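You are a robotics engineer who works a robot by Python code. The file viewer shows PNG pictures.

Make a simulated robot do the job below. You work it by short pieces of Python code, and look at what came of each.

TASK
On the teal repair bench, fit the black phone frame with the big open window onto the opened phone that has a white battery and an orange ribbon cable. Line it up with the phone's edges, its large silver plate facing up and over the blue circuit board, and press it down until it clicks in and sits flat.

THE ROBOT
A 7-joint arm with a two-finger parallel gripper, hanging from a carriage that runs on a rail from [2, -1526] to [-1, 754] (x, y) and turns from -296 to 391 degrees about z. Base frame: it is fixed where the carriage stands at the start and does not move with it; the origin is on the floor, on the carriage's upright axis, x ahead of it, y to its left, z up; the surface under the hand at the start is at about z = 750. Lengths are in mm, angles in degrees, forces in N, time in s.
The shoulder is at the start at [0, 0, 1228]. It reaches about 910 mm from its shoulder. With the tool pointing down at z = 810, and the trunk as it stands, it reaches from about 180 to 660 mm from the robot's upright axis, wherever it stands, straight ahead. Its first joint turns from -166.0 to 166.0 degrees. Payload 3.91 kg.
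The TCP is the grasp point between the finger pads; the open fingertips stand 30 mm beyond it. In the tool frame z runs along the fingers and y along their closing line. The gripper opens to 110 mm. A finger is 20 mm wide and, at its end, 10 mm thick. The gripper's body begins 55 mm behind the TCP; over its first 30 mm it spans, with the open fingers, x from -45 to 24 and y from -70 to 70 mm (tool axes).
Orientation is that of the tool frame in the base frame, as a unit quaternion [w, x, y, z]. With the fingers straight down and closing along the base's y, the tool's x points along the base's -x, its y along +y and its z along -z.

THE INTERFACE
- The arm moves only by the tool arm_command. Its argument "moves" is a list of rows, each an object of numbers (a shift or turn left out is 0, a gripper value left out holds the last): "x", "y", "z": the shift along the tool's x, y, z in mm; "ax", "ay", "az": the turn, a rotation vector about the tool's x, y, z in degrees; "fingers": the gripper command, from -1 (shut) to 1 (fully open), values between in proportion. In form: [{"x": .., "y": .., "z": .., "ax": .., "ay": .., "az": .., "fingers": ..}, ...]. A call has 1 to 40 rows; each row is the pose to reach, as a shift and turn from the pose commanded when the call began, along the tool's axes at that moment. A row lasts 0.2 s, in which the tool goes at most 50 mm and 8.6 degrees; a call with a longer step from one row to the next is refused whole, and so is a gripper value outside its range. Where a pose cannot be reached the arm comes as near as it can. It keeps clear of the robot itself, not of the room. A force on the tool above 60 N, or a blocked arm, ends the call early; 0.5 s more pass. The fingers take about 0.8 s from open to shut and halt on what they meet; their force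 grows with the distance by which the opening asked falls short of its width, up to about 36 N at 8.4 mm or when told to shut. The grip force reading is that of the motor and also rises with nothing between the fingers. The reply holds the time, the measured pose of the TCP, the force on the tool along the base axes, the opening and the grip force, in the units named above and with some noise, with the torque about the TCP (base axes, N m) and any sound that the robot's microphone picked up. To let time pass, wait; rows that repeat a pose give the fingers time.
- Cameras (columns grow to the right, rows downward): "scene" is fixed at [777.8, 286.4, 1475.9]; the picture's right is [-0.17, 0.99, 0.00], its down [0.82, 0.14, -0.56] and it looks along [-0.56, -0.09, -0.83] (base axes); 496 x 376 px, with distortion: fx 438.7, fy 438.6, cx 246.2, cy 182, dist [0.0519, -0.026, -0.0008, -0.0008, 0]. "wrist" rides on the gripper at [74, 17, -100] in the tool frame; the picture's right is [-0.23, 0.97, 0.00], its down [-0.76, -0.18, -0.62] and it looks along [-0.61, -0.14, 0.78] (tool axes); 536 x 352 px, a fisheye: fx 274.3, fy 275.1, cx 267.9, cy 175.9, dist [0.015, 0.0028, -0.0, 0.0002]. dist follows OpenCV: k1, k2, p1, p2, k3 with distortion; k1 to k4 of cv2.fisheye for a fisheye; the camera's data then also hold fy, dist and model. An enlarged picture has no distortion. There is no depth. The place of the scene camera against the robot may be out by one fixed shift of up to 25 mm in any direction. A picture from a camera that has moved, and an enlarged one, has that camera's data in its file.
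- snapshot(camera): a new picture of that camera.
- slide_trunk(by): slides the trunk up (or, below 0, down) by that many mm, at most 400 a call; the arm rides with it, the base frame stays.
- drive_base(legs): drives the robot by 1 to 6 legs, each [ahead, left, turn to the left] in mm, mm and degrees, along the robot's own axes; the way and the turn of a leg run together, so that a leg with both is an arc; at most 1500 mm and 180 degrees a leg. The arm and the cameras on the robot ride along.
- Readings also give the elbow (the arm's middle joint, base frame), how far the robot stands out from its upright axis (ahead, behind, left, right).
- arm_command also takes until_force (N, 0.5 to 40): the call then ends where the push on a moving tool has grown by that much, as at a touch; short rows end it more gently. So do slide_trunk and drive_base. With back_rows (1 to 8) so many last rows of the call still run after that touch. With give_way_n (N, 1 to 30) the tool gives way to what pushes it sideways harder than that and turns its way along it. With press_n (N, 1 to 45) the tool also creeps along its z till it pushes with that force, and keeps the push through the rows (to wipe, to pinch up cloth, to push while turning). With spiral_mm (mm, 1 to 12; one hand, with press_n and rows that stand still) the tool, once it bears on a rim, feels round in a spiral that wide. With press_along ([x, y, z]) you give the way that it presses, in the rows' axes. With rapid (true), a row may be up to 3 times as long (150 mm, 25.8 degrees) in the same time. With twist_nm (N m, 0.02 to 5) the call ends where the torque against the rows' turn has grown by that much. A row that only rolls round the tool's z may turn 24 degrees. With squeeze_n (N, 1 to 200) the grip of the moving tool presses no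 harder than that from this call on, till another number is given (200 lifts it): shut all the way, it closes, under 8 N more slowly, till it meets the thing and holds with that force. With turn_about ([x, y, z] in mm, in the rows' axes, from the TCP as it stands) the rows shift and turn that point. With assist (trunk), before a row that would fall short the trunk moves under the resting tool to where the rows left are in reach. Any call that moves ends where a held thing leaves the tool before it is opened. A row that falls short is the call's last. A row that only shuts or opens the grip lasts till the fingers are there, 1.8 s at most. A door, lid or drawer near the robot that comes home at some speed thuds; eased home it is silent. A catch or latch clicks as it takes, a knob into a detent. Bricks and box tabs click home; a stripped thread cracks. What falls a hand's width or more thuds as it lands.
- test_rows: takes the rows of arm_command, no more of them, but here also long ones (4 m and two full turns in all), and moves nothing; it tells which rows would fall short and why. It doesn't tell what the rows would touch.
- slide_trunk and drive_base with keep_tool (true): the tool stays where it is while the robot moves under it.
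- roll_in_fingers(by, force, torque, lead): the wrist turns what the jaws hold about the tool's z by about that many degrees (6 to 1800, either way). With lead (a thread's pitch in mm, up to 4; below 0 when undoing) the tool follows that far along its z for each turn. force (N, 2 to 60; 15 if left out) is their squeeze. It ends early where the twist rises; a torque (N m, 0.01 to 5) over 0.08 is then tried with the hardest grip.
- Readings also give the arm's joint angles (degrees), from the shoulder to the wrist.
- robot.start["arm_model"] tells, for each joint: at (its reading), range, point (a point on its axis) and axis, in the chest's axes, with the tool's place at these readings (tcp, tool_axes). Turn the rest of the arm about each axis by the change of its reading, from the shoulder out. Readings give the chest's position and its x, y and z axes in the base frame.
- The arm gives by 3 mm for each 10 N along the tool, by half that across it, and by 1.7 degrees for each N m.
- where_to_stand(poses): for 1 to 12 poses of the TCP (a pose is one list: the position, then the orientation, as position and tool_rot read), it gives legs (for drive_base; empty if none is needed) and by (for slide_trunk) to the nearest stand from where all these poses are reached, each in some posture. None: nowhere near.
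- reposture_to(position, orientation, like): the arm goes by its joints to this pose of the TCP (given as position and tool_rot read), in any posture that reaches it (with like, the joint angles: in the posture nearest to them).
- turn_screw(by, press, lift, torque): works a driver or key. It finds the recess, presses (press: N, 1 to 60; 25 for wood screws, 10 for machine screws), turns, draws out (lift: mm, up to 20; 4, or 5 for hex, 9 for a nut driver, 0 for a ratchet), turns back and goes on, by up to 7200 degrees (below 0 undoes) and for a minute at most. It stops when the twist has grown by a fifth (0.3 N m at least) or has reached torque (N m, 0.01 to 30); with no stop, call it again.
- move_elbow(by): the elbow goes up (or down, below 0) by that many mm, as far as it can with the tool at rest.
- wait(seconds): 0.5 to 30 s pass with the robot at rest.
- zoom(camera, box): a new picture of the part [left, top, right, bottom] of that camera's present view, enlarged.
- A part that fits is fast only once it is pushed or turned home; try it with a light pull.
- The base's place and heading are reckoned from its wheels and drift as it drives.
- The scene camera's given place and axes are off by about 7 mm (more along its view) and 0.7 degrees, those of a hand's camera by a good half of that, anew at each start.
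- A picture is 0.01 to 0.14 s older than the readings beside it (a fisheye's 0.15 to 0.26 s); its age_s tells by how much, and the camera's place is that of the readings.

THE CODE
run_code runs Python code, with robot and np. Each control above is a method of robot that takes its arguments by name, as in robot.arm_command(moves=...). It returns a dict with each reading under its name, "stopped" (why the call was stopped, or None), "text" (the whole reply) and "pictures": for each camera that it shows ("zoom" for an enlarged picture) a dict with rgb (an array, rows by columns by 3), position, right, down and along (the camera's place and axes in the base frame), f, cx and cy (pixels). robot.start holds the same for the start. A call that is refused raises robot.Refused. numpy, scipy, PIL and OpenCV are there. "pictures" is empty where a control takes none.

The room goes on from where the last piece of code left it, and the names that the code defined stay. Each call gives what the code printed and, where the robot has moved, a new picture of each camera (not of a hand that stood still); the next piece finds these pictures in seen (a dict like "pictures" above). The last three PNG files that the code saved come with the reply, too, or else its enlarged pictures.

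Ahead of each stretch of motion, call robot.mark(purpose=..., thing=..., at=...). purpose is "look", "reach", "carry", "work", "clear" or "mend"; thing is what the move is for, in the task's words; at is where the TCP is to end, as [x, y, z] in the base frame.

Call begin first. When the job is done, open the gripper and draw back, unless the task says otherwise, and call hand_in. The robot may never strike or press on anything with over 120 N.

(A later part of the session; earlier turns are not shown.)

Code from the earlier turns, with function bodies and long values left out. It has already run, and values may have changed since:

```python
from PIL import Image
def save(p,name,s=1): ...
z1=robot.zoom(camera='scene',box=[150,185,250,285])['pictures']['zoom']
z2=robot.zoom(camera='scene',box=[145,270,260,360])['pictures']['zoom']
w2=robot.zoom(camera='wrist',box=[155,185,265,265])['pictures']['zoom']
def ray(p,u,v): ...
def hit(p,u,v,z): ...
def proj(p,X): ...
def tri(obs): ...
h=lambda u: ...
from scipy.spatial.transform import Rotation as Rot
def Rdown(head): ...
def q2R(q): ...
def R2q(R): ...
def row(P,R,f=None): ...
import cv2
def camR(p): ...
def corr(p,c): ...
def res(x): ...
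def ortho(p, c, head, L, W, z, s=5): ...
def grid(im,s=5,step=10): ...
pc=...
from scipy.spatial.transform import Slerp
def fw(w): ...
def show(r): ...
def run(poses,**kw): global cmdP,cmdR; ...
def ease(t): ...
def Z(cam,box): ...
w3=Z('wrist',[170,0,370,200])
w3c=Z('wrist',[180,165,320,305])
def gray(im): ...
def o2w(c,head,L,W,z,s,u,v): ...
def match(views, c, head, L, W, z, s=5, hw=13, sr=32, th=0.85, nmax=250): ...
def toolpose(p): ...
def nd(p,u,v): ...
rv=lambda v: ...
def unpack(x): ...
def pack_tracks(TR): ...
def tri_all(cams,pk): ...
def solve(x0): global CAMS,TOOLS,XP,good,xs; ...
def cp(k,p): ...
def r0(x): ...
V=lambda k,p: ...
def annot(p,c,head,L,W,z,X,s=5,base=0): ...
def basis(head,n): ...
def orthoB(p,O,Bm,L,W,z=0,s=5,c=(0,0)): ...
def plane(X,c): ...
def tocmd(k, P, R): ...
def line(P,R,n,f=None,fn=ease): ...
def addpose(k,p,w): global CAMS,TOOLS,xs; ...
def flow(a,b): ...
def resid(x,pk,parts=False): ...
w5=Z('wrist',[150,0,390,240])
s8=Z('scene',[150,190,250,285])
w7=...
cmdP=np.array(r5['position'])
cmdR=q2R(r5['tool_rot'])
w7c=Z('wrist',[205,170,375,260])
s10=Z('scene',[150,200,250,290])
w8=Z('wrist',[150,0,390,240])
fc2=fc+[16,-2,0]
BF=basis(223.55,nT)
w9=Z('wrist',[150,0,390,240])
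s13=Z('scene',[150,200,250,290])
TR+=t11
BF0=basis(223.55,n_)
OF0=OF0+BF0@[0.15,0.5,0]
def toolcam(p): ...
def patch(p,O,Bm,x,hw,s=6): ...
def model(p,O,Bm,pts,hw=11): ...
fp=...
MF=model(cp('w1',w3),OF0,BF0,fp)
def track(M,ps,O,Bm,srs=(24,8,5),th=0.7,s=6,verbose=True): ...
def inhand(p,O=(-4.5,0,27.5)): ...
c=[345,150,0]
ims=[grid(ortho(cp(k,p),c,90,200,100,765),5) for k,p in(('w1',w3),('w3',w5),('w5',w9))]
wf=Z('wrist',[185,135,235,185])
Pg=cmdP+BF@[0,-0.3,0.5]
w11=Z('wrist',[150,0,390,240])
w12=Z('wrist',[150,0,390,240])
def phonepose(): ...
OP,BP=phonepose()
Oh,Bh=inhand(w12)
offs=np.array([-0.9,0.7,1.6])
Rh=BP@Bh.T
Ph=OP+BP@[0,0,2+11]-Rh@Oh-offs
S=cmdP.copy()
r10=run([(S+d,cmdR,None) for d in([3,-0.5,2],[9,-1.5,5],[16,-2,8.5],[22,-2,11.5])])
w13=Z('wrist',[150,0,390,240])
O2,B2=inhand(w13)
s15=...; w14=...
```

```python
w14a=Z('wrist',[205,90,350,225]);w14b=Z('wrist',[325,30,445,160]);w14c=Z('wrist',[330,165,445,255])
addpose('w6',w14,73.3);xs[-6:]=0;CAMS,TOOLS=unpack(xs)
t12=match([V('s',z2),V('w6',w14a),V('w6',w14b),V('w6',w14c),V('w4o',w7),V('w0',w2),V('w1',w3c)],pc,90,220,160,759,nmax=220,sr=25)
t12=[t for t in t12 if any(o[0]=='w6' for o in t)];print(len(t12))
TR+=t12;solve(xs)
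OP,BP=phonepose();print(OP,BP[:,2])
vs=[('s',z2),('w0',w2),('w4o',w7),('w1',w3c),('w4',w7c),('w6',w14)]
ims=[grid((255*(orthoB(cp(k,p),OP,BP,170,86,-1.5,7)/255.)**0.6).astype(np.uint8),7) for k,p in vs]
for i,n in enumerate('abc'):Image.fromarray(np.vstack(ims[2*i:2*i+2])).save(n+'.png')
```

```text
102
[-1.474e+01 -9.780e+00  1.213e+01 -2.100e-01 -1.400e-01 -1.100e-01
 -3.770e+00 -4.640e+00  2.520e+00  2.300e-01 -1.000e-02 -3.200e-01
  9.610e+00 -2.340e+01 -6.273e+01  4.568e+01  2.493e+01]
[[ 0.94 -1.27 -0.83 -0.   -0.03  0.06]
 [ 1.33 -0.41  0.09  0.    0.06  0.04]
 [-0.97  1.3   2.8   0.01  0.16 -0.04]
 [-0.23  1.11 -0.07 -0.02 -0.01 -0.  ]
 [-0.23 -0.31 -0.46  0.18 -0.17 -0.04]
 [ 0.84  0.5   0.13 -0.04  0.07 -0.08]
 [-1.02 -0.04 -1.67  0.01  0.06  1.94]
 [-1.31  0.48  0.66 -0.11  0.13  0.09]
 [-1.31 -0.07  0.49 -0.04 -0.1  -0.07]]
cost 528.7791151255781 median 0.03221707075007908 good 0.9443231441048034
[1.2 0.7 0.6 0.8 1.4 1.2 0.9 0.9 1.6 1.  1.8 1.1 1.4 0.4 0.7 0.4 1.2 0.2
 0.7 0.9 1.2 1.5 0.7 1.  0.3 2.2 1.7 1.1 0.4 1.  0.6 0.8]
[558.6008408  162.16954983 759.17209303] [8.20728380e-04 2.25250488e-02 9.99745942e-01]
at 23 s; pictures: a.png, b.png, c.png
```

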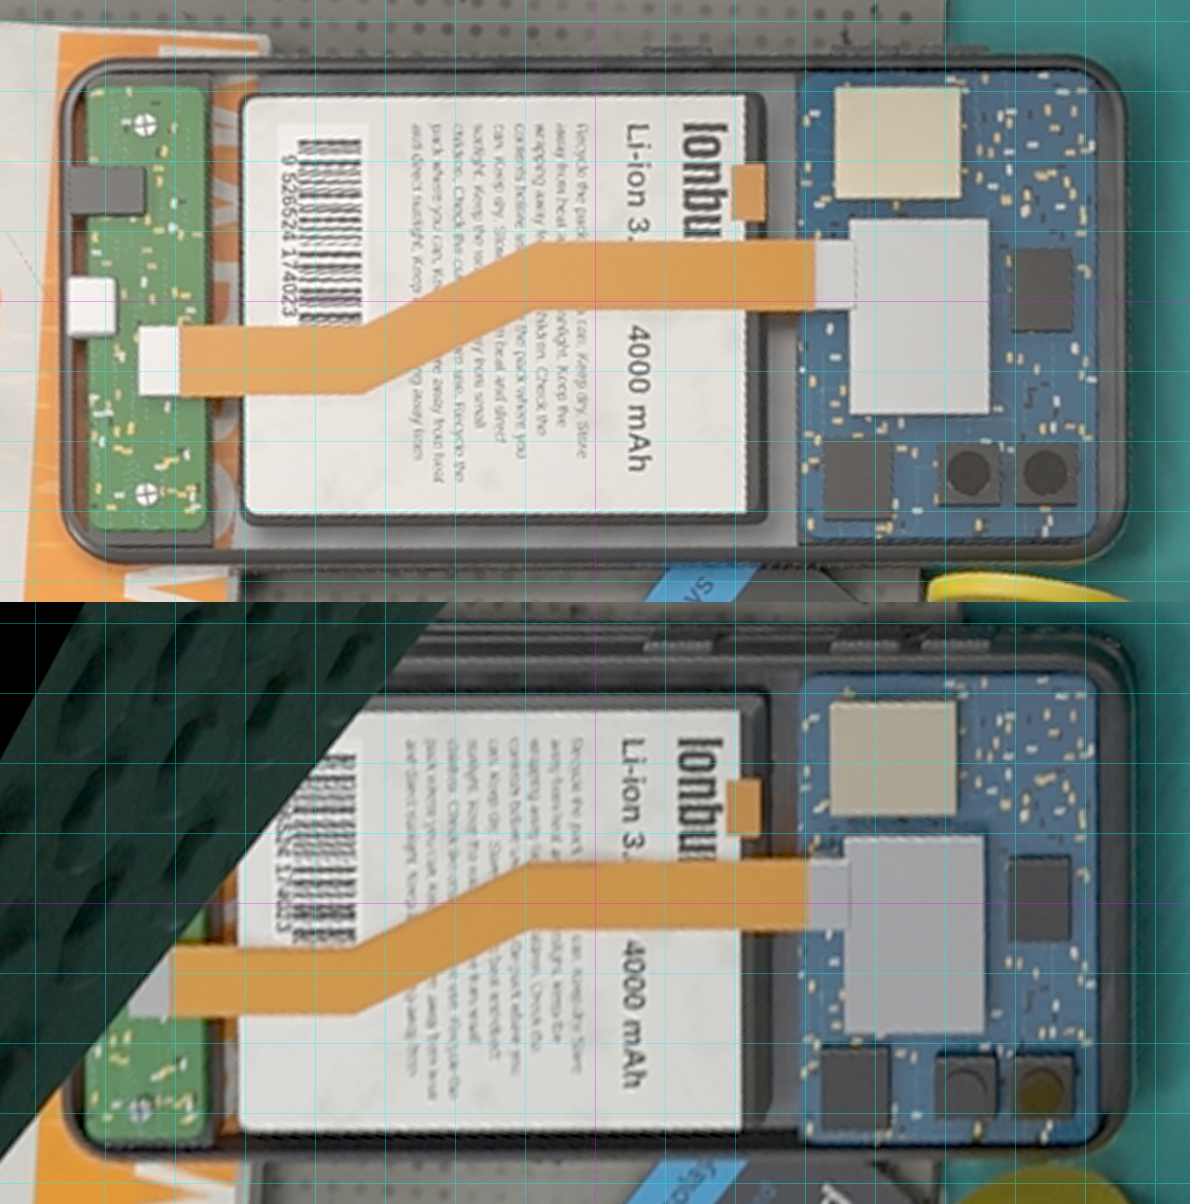

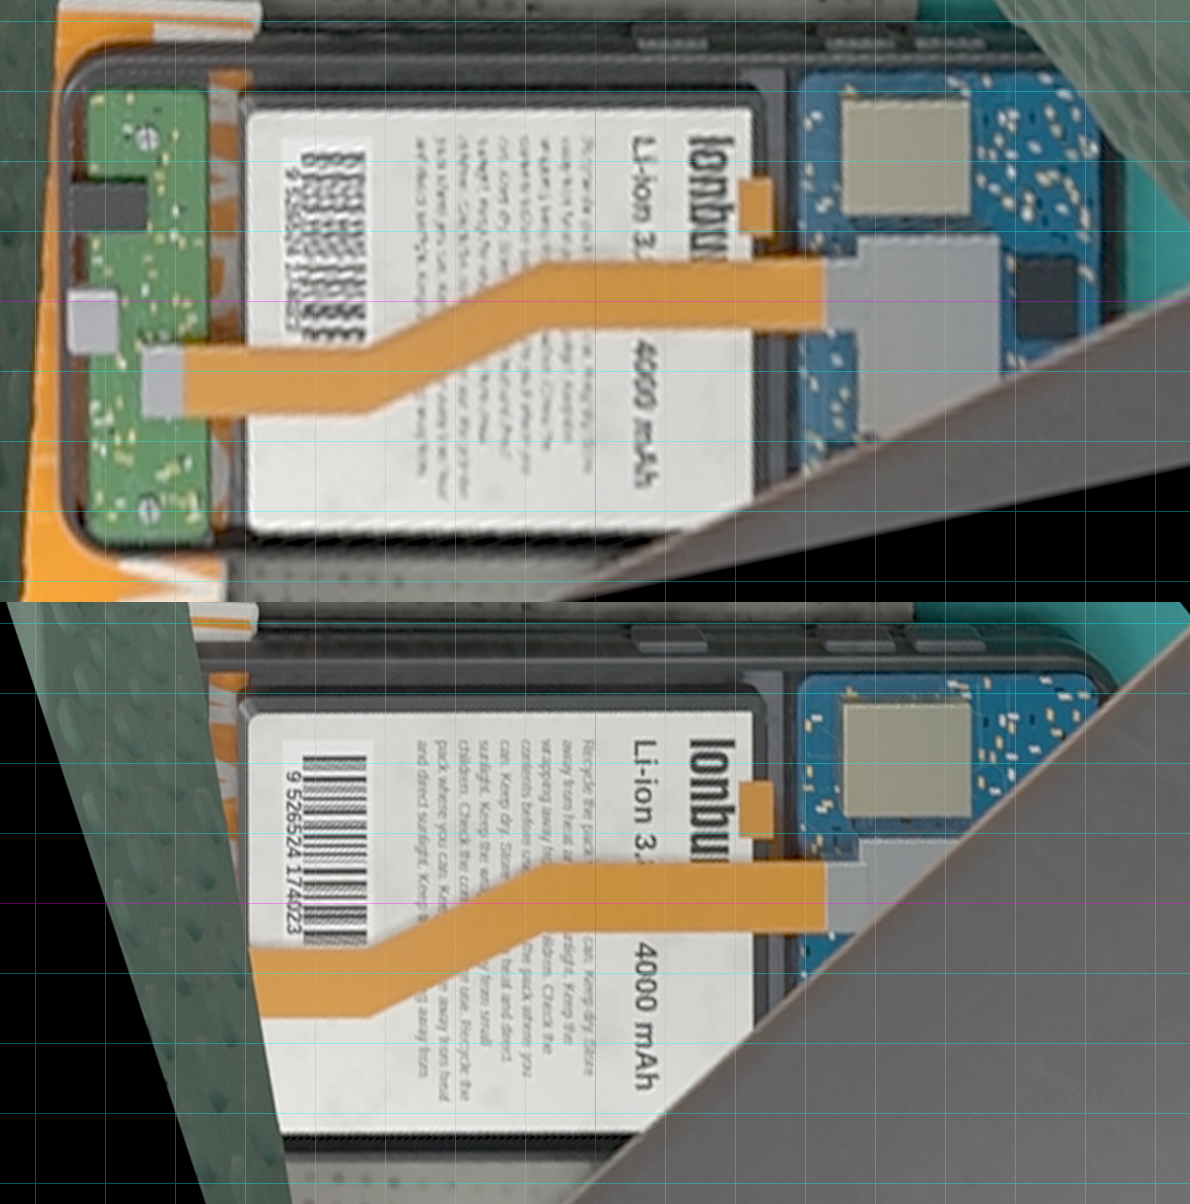

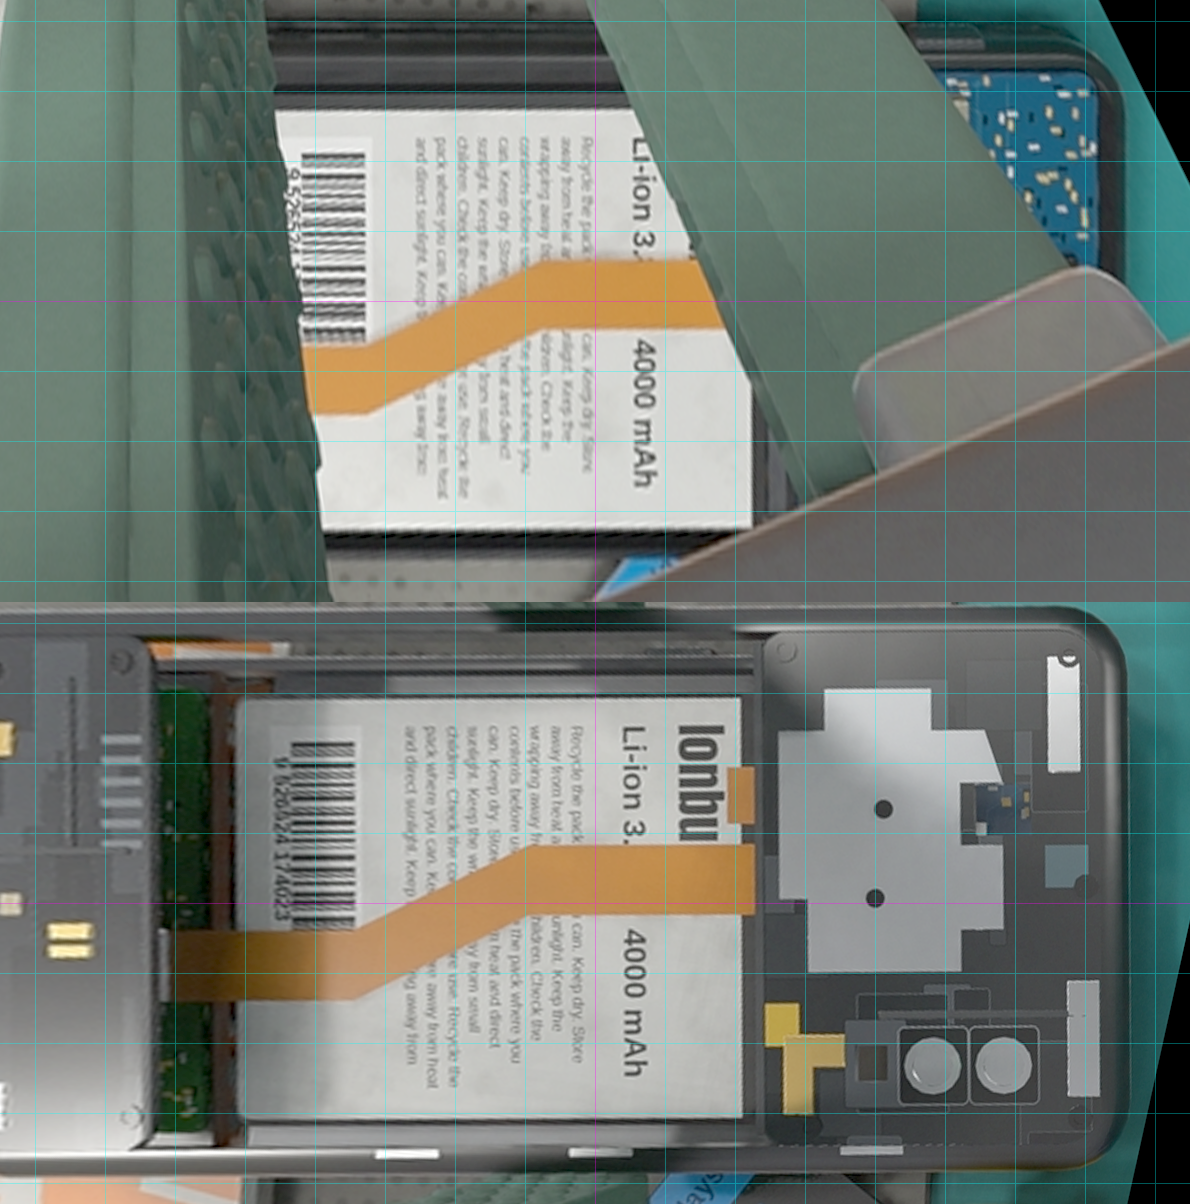

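```python
OP=OP+BP@[-0.2,-0.75,0];BP=basis(90.2,BP[:,2])
MFs=model(cp('s',z1),OF0,BF0,fp)
def rel(O,Bm,O2=None,B2=None):
    O2=OP if O2 is None else O2;B2=BP if B2 is None else B2
    d=B2.T@(O-O2);r=np.degrees(Rot.from_matrix(B2.T@Bm).as_rotvec());print('frame in phone axes',np.round(d,2),'rot',np.round(r,2));return d,r
Oh,Bh=O2,B2
T,R=TOOLS['w6'];rel(T+R@Oh,R@Bh)
Oa,Ba=track(MF,[cp('w6',w14),cp('s',s15)],T+R@Oh,R@Bh);rel(Oa,Ba)
pp=[(x,y,0) for x in(-42,-34,-24,-16,-8,0,7,15) for y in(-24,-19,12,17,22,26) ]+[(6,-8,0),(6,-14,0),(-2,-10,0),(-38,3,0),(-43,3,0)]
MP=model(cp('w6',w14a),OP,BP,pp);MP=[m for m in MP if m[1].std()>8];print(len(MP))
Op_,Bp_=track(MP,toolcam(w14),R.T@(OP-T),R.T@BP);rel(Oh,Bh,Op_,Bp_)
print(T,cmdP)
def outline(im,s,L=152.6,W=72.4,r=9):
    H_,W_=im.shape[:2];pts=[]
    for k,(sx,sy) in enumerate(((1,1),(-1,1),(-1,-1),(1,-1))):
        for a in np.radians(np.linspace(0,90,8)+90*k):pts.append((W_/2+s*(sx*(L/2-r)+r*np.cos(a)),H_/2-s*(sy*(W/2-r)+r*np.sin(a))))
    im=im.copy();cv2.polylines(im,[np.round(np.array(pts)*16).astype(np.int32)],True,(255,0,0),1,cv2.LINE_AA,4);return im
br=lambda im:(255*(im/255.)**0.6).astype(np.uint8)
Image.fromarray(np.vstack([outline(br(orthoB(cp('s',z2),OP,BP,170,86,-2.5,7)),7),outline(br(orthoB(cp('w6',w14),OP,BP,170,86,-1.5,7)),7)])).save('a.png')
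Image.fromarray(np.vstack([outline(br(orthoB(cp('s',s15),Oa,Ba,170,86,-1.5,7)),7),outline(br(orthoB(cp('w6',w14),Oa,Ba,170,86,-1,7)),7)])).save('b.png')
```

```text
frame in phone axes [ 0.43  1.13 11.95] rot [-0.24  0.18  0.15]
  n 38 med 0.277
frame in phone axes [ 0.45  1.08 11.38] rot [1.6  0.24 0.13]
41
  n 41 med 0.023
frame in phone axes [ 0.32  1.08 11.89] rot [-0.21  0.17  0.15]
[557.9483113  166.71146633 798.41386709] [558.89988396 165.57827818 798.29500171]
at 23 s; pictures: a.png, b.png
```

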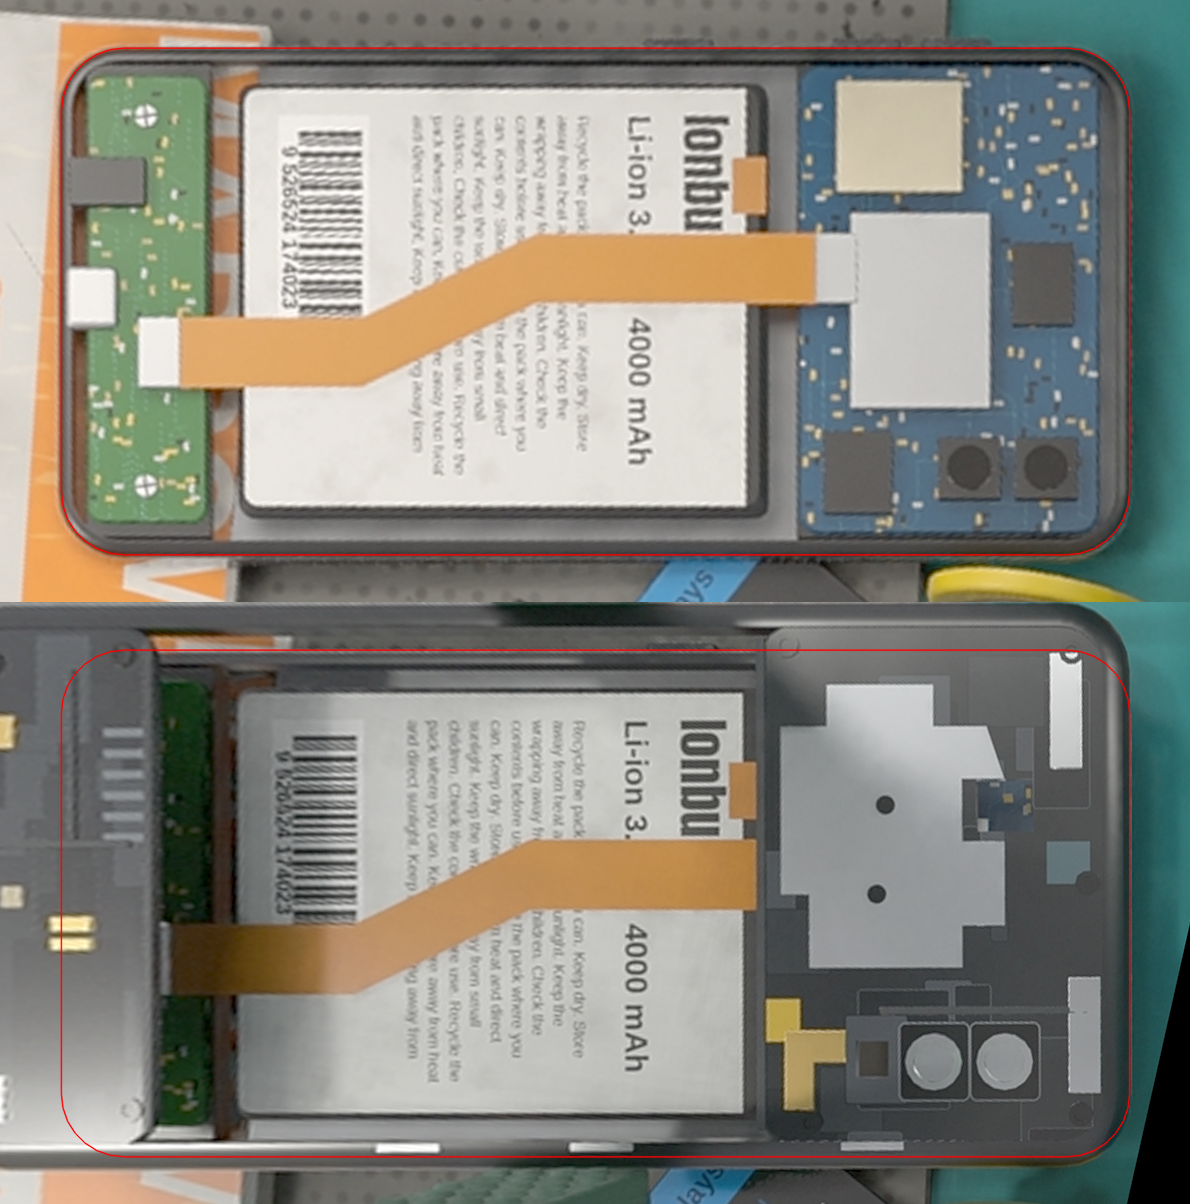

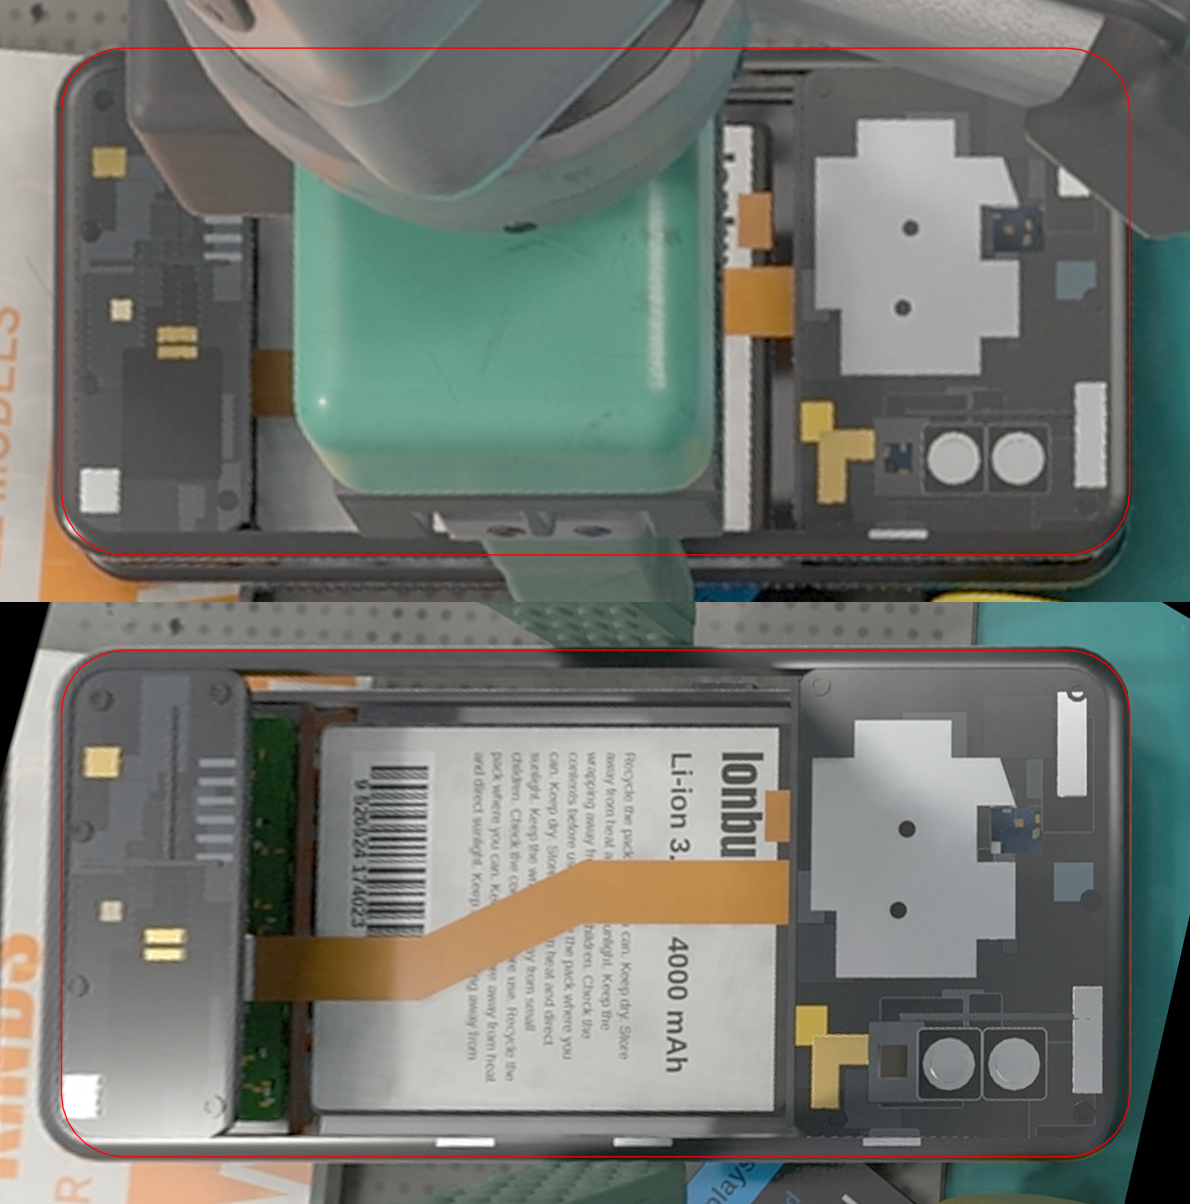

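```python
Pn=cmdP+BP@[-0.3,-1.1,-7.0];Rn=BP@rv([0.2,-0.17,-0.15])@BP.T@cmdR
Pn=Pn+(cmdR-Rn)@Oh
sl=Slerp([0,1],Rot.from_matrix([cmdR,Rn]))
r12=run([(cmdP+(Pn-cmdP)*t,sl(t).as_matrix(),None) for t in(.35,.75,.97,1)])
w15=Z('wrist',[150,0,390,240]);s16=Z('scene',[145,270,260,360])
def meas(w):
    global Op_,Bp_
    O,Bm=inhand(w,Oh)
    Op_,Bp_=track(MP,toolcam(w),Op_,Bp_,srs=(30,8,5));rel(O,Bm,Op_,Bp_);return rel(Oh,Bh,Op_,Bp_)
Op_=Op_+Bp_@[0.3,1.1,7]
d,r_=meas(w15)
def scene_xy(s,z):
    out=[]
    for x,Tm in MF:
        hw=11;sr=14;im=patch(cp('s',s),OP+BP@[0,0,z],BP,x,hw+sr)
        S=cv2.matchTemplate(im,Tm,cv2.TM_CCOEFF_NORMED);j,i=np.unravel_index(S.argmax(),S.shape)
        if S[j,i]<0.85 or min(i,j)<1 or max(i,j)>2*sr-1:continue
        di=0.5*(S[j,i-1]-S[j,i+1])/(S[j,i-1]-2*S[j,i]+S[j,i+1]);dj=0.5*(S[j-1,i]-S[j+1,i])/(S[j-1,i]-2*S[j,i]+S[j+1,i])
        out.append((x[0],(i+di-sr)/6,-(j+dj-sr)/6))
    out=np.array(out);print('scene: bottom end',np.round(np.median(out[out[:,0]<-40,1:],0),2),'silver end',np.round(np.median(out[out[:,0]>25,1:],0),2),len(out))
scene_xy(s15,11.9);scene_xy(s16,d[2])
save(w15,'a.png',2);save(s16,'b.png',2)
```

```text
{'stopped': None, 'time_s': 24.0, 'position': [559.8, 166.9, 791.8], 'tool_rot': [0.012, 0.707, 0.707, -0.011], 'contact_force': [-0.9, 0.0, 1.1], 'moment': [0.0, 0.03, -0.05], 'grip_width': 73.3, 'gripper_force': 13.9, 'joint angles': [16.9, 57.3, -78.2, 65.4, 54.5, -87.4, 136.3], 'elbow': [300.4, -54.2, 1041.9]}
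{"joints allow a turn about the tool's z of": [40.0, -310.0]}
  n 20 med 0.044
centre [-3.26 -0.03 27.35] rot [0.03 0.33 0.08] depth -y,+y [np.float64(2.68), np.float64(2.65)]
  n 41 med 0.023
frame in phone axes [-0.01  0.14  3.86] rot [-0.11 -0.86 -0.24]
frame in phone axes [0.04 0.1  3.8 ] rot [ 0.21 -0.82 -0.28]
scene: bottom end [0.47 0.51] silver end [0.59 0.81] 20
scene: bottom end [-0.58  0.3 ] silver end [-0.04 -0.41] 20
at 24 s; pictures: scene, wrist, a.png, b.png
```

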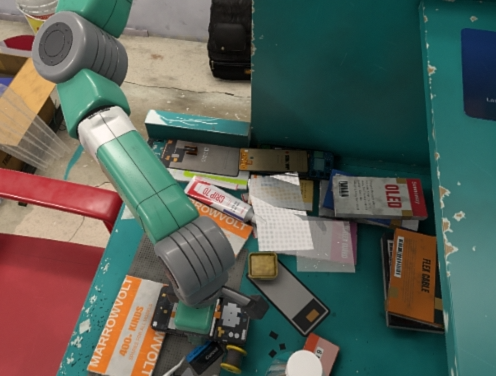

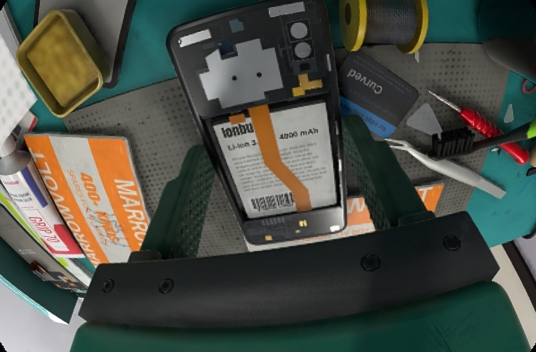

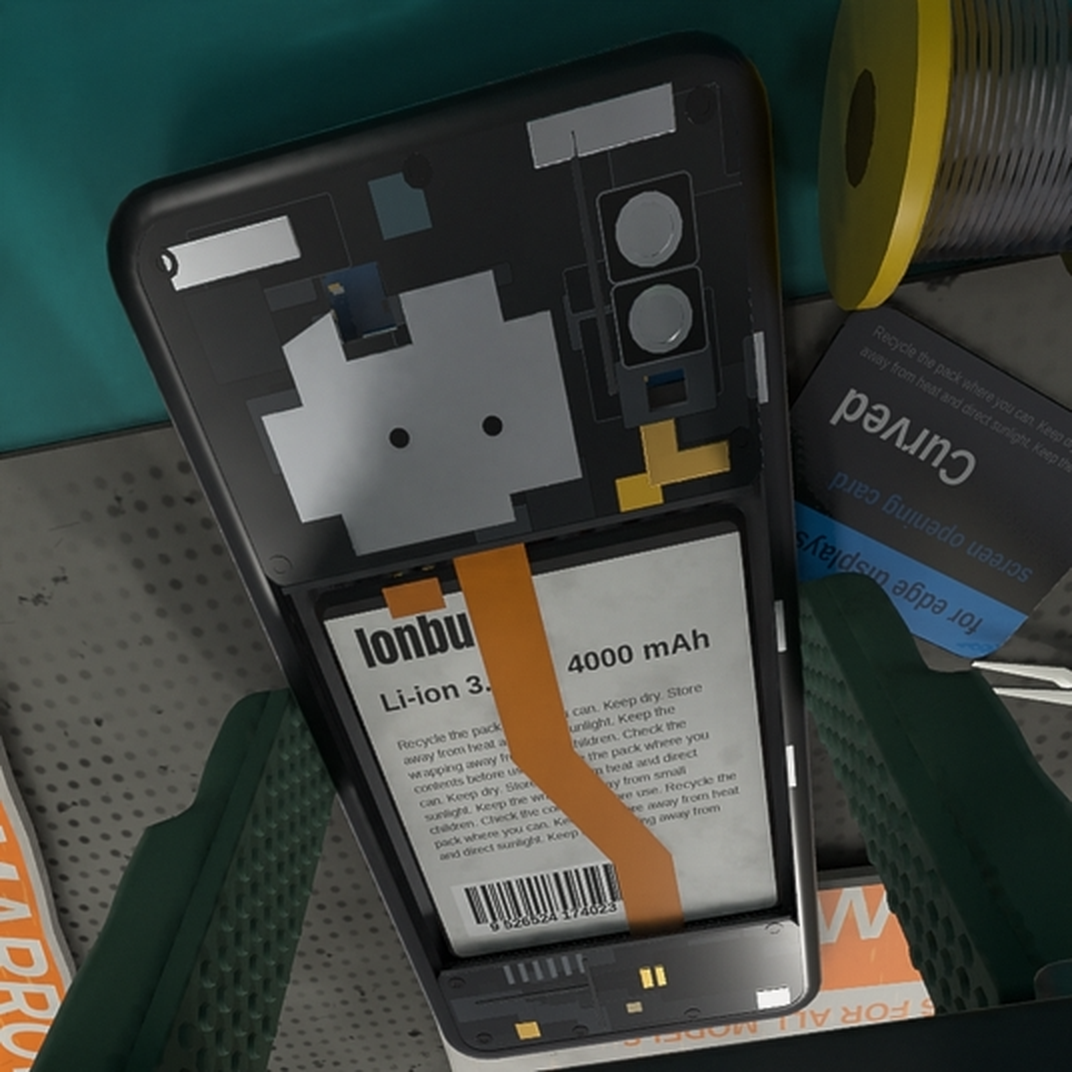

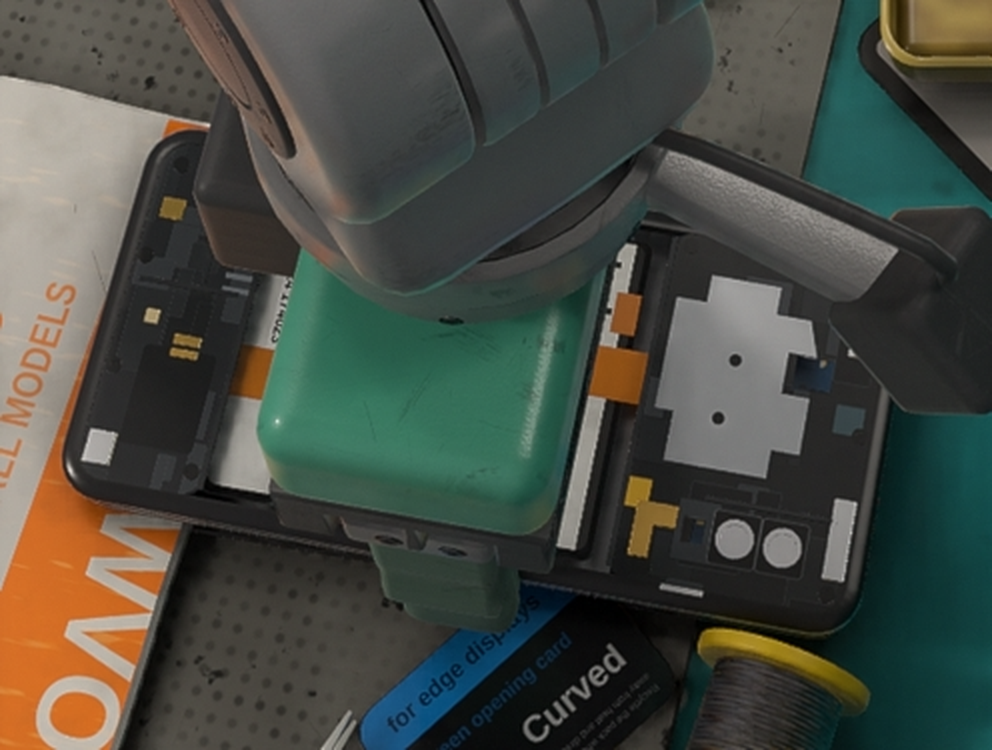

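```python
I3=np.eye(3)
l=(XP-OP)@BP
idx=[i for i,t in enumerate(TR) if good[i] and any(o[0]=='w6' for o in t) and (abs(l[i,1])>42)]
print(len(idx))
sp=[XP[i] for i in idx]+[np.array([x,y,751.2]) for x in(480,492,505) for y in(170,180,192)]
MS=model(cp('w6',w14),np.zeros(3),I3,sp,hw=16);MS=[m for m in MS if m[1].min()>0.3]
def world(w,T,R):
    O,Bm=track(MS,toolcam(w),-R.T@T,R.T,srs=(12,6,5));Rw=Bm.T;Tw=-Rw@O;return Tw,Rw
T,R=TOOLS['w6']
Tw,Rw=world(w15,T+BP@[-0.3,-1.1,-7.3],R)
print('frame vs old phone pose');rel(Tw+Rw@Oh,Rw@Bh)
print('phone vs old phone pose');rel(Tw+Rw@Op_,Rw@Bp_)
for w in(w14,w15):
    a,b=toolpose(w);rel(a+b@Oh,b@Bh)
s16a=Z('scene',[148,295,208,345]);s16b=Z('scene',[200,305,260,350])
Image.fromarray(np.vstack([grid(br(orthoB(cp('s',s),OP,BP,170,86,0,7)),7) for s in(z2,s16)])).save('a.png')
Image.fromarray(br(s16a['rgb'])).resize((992,750),Image.LANCZOS).save('b.png');Image.fromarray(br(s16b['rgb'])).resize((992,750),Image.LANCZOS).save('c.png')
```

```text
8
  n 16 med 0.039
frame vs old phone pose
frame in phone axes [0.48 0.38 6.61] rot [-0.32  0.88 -0.11]
phone vs old phone pose
frame in phone axes [0.33 0.24 2.82] rot [-0.52  1.7   0.18]
frame in phone axes [ 0.53 -0.15 11.46] rot [-0.14  0.13  0.21]
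frame in phone axes [ 0.59 -0.5   5.77] rot [ 0.35  0.18 -0.26]
at 24 s; pictures: a.png, b.png, c.png
```

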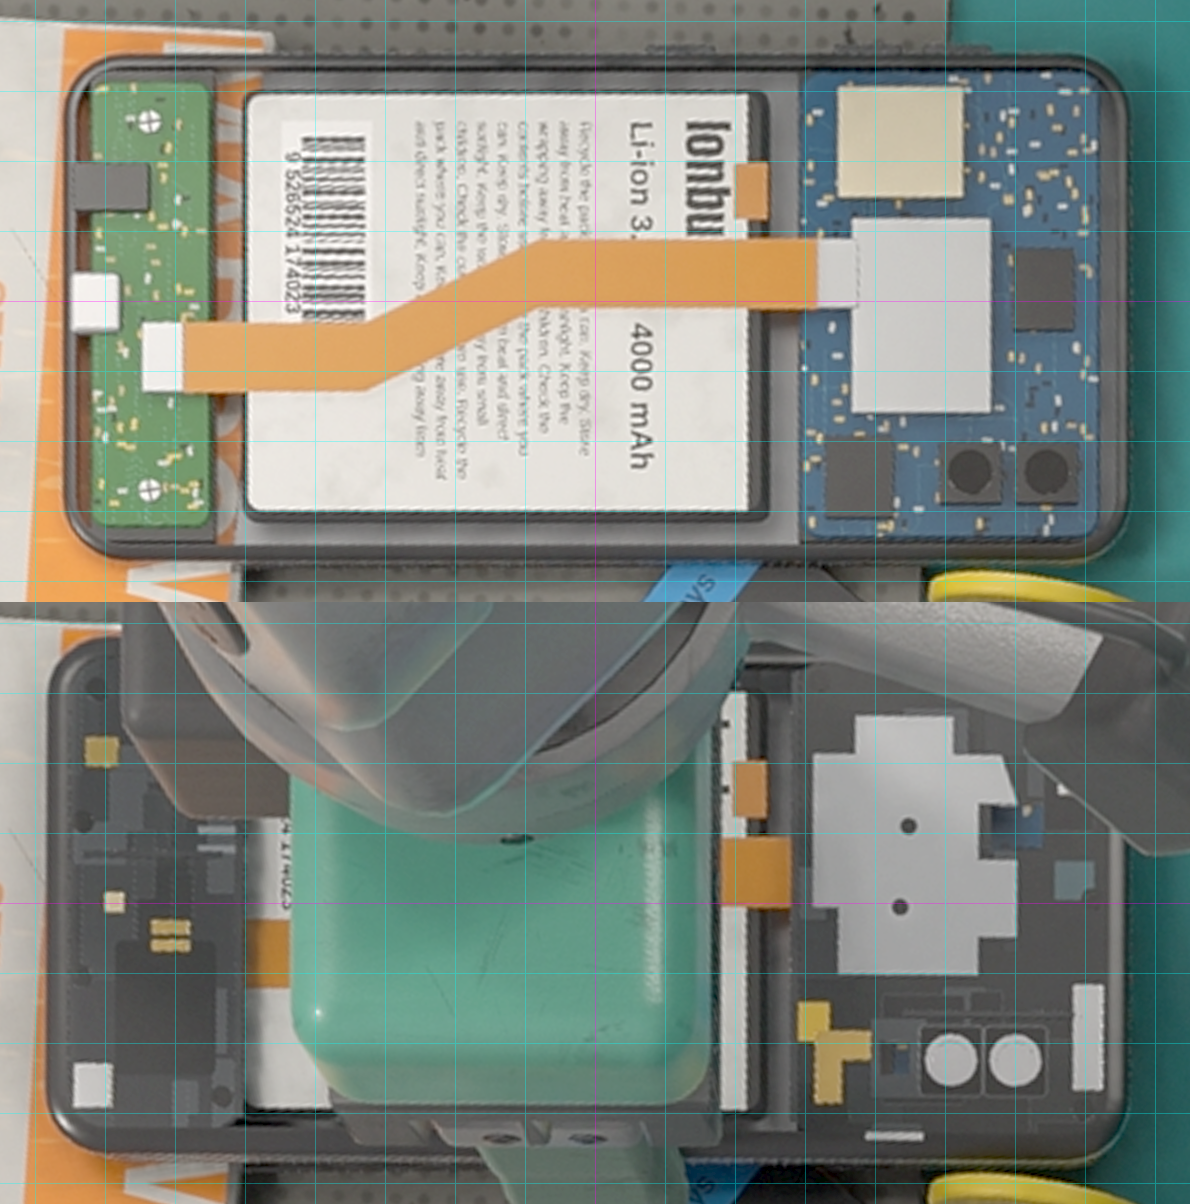

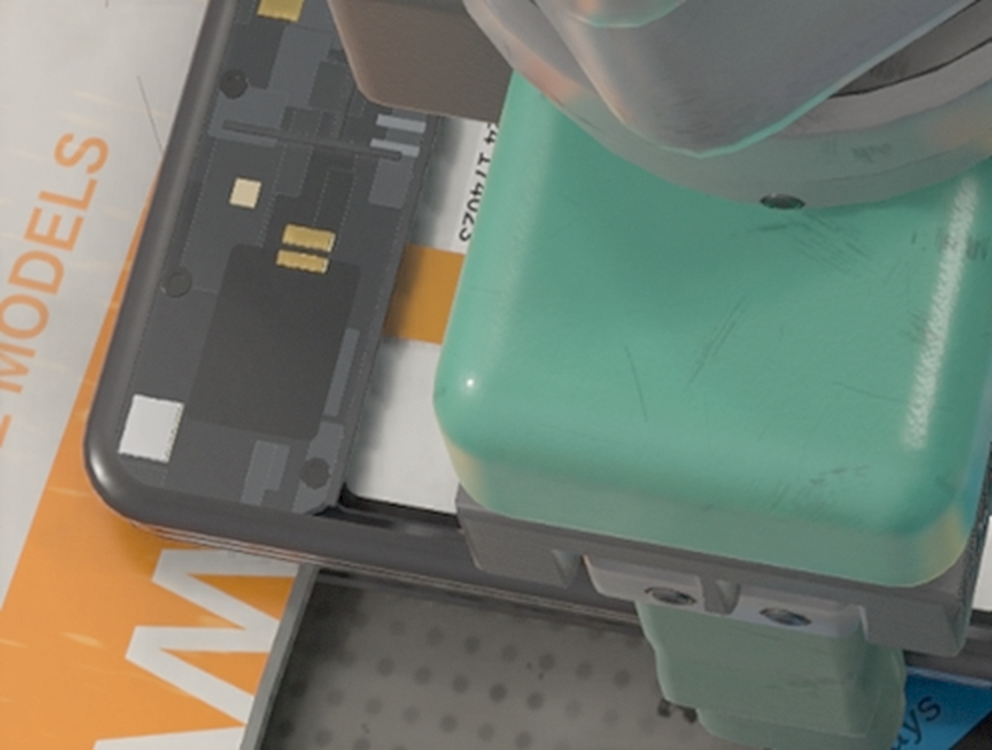

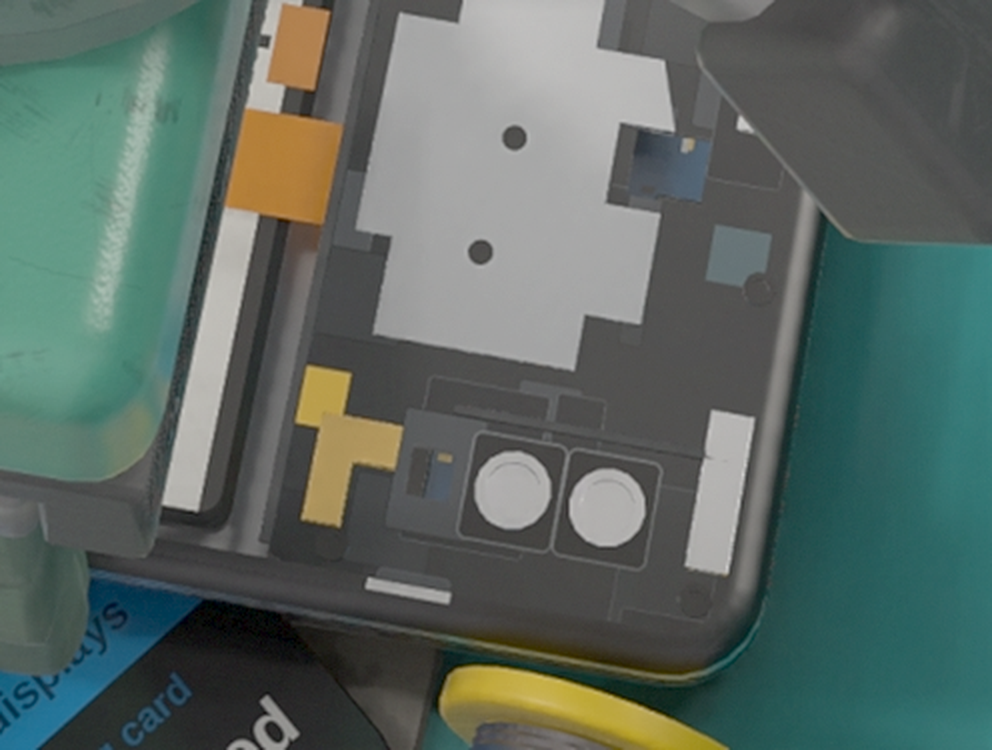

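```python
print(r12['text'])
w16=Z('wrist',[150,0,390,240]);w16a=Z('wrist',[205,90,350,225]);w16b=Z('wrist',[325,30,445,160]);w16c=Z('wrist',[330,165,445,255]);w16d=Z('wrist',[20,120,170,270]);s17=Z('scene',[145,270,260,360])
meas(w16)
addpose('w7',w16,73.3);xs[-6:]=0;CAMS,TOOLS=unpack(xs)
t13=match([V('s',z2),V('w7',w16b),V('w7',w16c),V('w7',w16),V('w6',w14b),V('w6',w14c),V('w6',w14),V('w0',w2)],pc,90,220,160,754,nmax=400,sr=25,th=0.8)
t13+=match([V('s',s10),V('w7',w16d),V('w4',w8)],fc2,224,200,160,757,nmax=100,sr=25,th=0.8)
t13=[t for t in t13 if any(o[0]=='w7' for o in t) and (abs((hit(cp('s',t[0][1]),t[0][2],t[0][3],755)-OP)@BP[:,1])>42)];print(len(t13))
TR+=t13;solve(xs)
OPo,BPo=OP.copy(),BP.copy()
OP,BP=phonepose();OP=OP+BP@[-0.2,-0.75,0];BP=basis(90.2,BP[:,2])
T,R=TOOLS['w7'];print('frame vs old phone');rel(T+R@Oh,R@Bh)
print('phone vs old phone');a,b=track(MP,cp('w7',w16a),T+R@Op_,R@Bp_);rel(a,b)
def shift(sa,sb,x,hw=14,sr=12):
    Tm=patch(cp('s',sa),OP,BP,np.array(x,float),hw);im=patch(cp('s',sb),OP,BP,np.array(x,float),hw+sr)
    S=cv2.matchTemplate(im,Tm,cv2.TM_CCOEFF_NORMED);j,i=np.unravel_index(S[1:-1,1:-1].argmax(),(2*sr-1,2*sr-1));i+=1;j+=1
    di=0.5*(S[j,i-1]-S[j,i+1])/(S[j,i-1]-2*S[j,i]+S[j,i+1]);dj=0.5*(S[j-1,i]-S[j+1,i])/(S[j-1,i]-2*S[j,i]+S[j+1,i]);return np.round([(i+di-sr)/6,-(j+dj-sr)/6,S[j,i]],2)
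for x in([23,19.5,0],[23,11.5,0],[22,-1,0],[21,-30,0],[-46.5,-2,0],[-48,-29.5,0]):print(x,shift(z2,s15,x),shift(z2,s17,x))
```

```text
time_s: 24.0
position: [559.8, 166.9, 791.8]
tool_rot: [0.012, 0.707, 0.707, -0.011]
contact_force: [-0.9, 0.0, 1.1]
moment: [0.0, 0.03, -0.05]
grip_width: 73.3
gripper_force: 13.9
joint angles: [16.9, 57.3, -78.2, 65.4, 54.5, -87.4, 136.3]
elbow: [300.4, -54.2, 1041.9]
joints allow a turn about the tool's z of: [40.0, -310.0]
trunk travel left (down, up): [-149.0, 431.0]
robot x, y, heading: [2.8, -2.9, 0.1]
stands out: [616.0, 94.0, 270.0, 135.0]
chest position: [0.2, 0.1, 1226.4]
chest axes: [[1.0, 0.0, 0.0001], [0.0, 1.0, 0.0001], [-0.0001, -0.0001, 1.0]]
  n 20 med 0.044
centre [-3.26 -0.03 27.35] rot [0.01 0.34 0.08] depth -y,+y [np.float64(2.68), np.float64(2.66)]
  n 41 med 0.022
frame in phone axes [-0.01  0.14  3.86] rot [-0.12 -0.86 -0.25]
frame in phone axes [0.04 0.1  3.79] rot [ 0.21 -0.81 -0.29]
31
[-1.467e+01 -8.770e+00  1.179e+01 -1.300e-01 -1.400e-01 -1.400e-01
 -3.880e+00 -4.440e+00  2.500e+00  3.000e-01  2.000e-02 -3.100e-01
  9.620e+00 -2.335e+01 -6.246e+01  4.571e+01  2.496e+01]
[[ 1.08 -1.23 -0.63 -0.04 -0.01  0.07]
 [ 1.41 -0.43  0.04  0.02  0.05  0.06]
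 [-0.95  1.3   2.74  0.02  0.15 -0.02]
 [-0.19  1.11 -0.09 -0.02 -0.01  0.  ]
 [-0.21 -0.31 -0.52  0.19 -0.17 -0.02]
 [ 0.98  0.53  0.07 -0.05  0.08 -0.06]
 [-0.88 -0.01 -1.73 -0.    0.08  1.96]
 [-1.25  0.49  0.61 -0.1   0.14  0.11]
 [-1.17  0.04  0.31 -0.03 -0.01 -0.07]
 [-0.63 -0.18  0.21 -0.03 -0.15 -0.09]]
cost 575.3396346070149 median 0.033339828923904406 good 0.9429778247096093
[1.2 0.7 0.6 0.8 1.4 1.2 0.9 0.9 1.7 1.1 2.  1.1 1.5 0.4 0.7 0.4 1.2 0.1
 0.8 0.8 1.  1.5 0.7 1.1 0.2 2.3 1.8 1.1 0.4 1.1 0.8 1. ]
frame vs old phone
frame in phone axes [0.3  0.14 6.19] rot [ 0.14  0.22 -0.35]
phone vs old phone
  n 40 med 0.015
frame in phone axes [0.15 0.01 2.45] rot [-0.13  1.02 -0.05]
[23, 19.5, 0] [-0.05  0.01  0.99] [-0.16  0.58  0.99]
[23, 11.5, 0] [-0.01  0.05  0.99] [-0.18  0.55  0.99]
[22, -1, 0] [-0.04  0.05  0.99] [-0.17  0.5   1.  ]
[21, -30, 0] [-0.04  0.52  0.99] [-0.13  0.4   0.99]
[-46.5, -2, 0] [-0.63 -0.05  0.74] [1.4  0.62 0.66]
[-48, -29.5, 0] [45.75  0.18  0.85] [1.43 0.54 0.91]
at 24 s; pictures: 099_zoom.png, 100_zoom.png, 101_zoom.png
```

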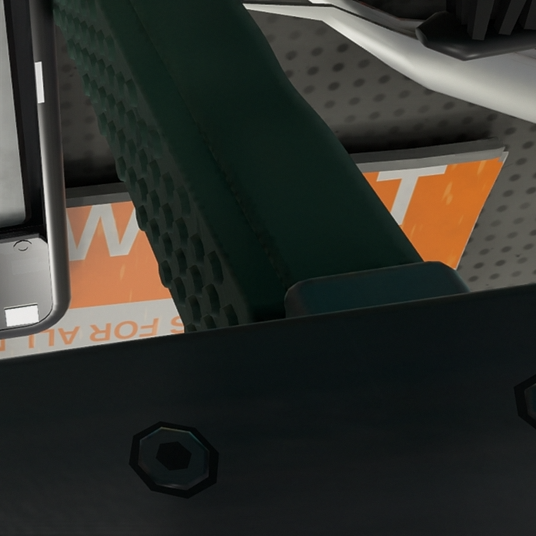

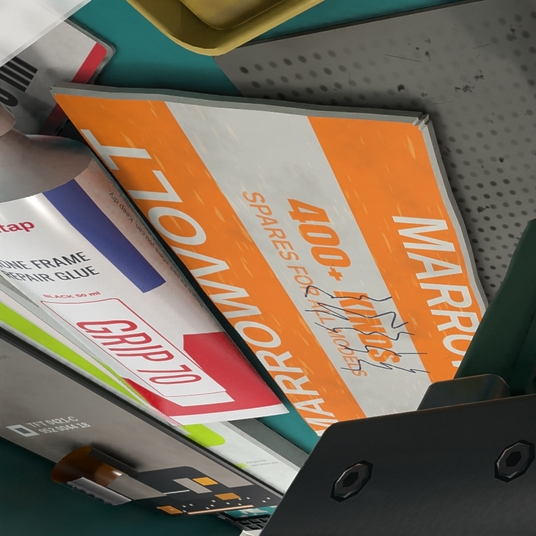

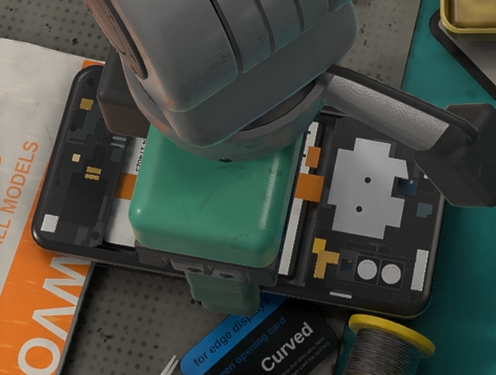

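```python
Pn=cmdP+BP@[-0.05,-0.1,-2.0];Rn=BP@rv([-0.1,0.8,0.2])@BP.T@cmdR
Pn=Pn+(cmdR-Rn)@Oh
sl=Slerp([0,1],Rot.from_matrix([cmdR,Rn]))
r13=run([(cmdP+(Pn-cmdP)*t,sl(t).as_matrix(),None) for t in(.5,.9,1)])
w17=Z('wrist',[150,0,390,240]);s18=Z('scene',[145,270,260,360])
d,r_=meas(w17)
for x in([23,19.5,0],[23,11.5,0],[22,-1,0],[21,-30,0]):print(x,shift(z2,s18,x))
save(w17,'a.png',2);save(s18,'b.png',2)
```

```text
{'stopped': None, 'time_s': 24.6, 'position': [561.7, 166.3, 790.7], 'tool_rot': [0.014, 0.704, 0.71, -0.015], 'contact_force': [-0.9, 0.7, 4.1], 'moment': [-0.1, 0.03, -0.05], 'grip_width': 73.3, 'gripper_force': 14.2, 'joint angles': [16.6, 57.4, -78.3, 65.0, 54.2, -87.4, 136.0], 'elbow': [302.3, -51.7, 1041.7]}
{"joints allow a turn about the tool's z of": [40.0, -310.0], 'heard': 'snap'}
  n 20 med 0.046
centre [-3.25 -0.06 27.3 ] rot [-0.08  0.35  0.07] depth -y,+y [np.float64(2.67), np.float64(2.77)]
  n 41 med 0.021
frame in phone axes [ 0.06 -0.76  2.91] rot [-0.12 -0.66 -0.28]
frame in phone axes [ 0.1  -0.82  2.8 ] rot [ 0.31 -0.6  -0.33]
[23, 19.5, 0] [-0.42  0.15  0.99]
[23, 11.5, 0] [-0.39  0.16  0.99]
[22, -1, 0] [-0.22  0.07  0.98]
[21, -30, 0] [0.4  0.   0.85]
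at 25 s; pictures: scene, wrist, a.png, b.png
```

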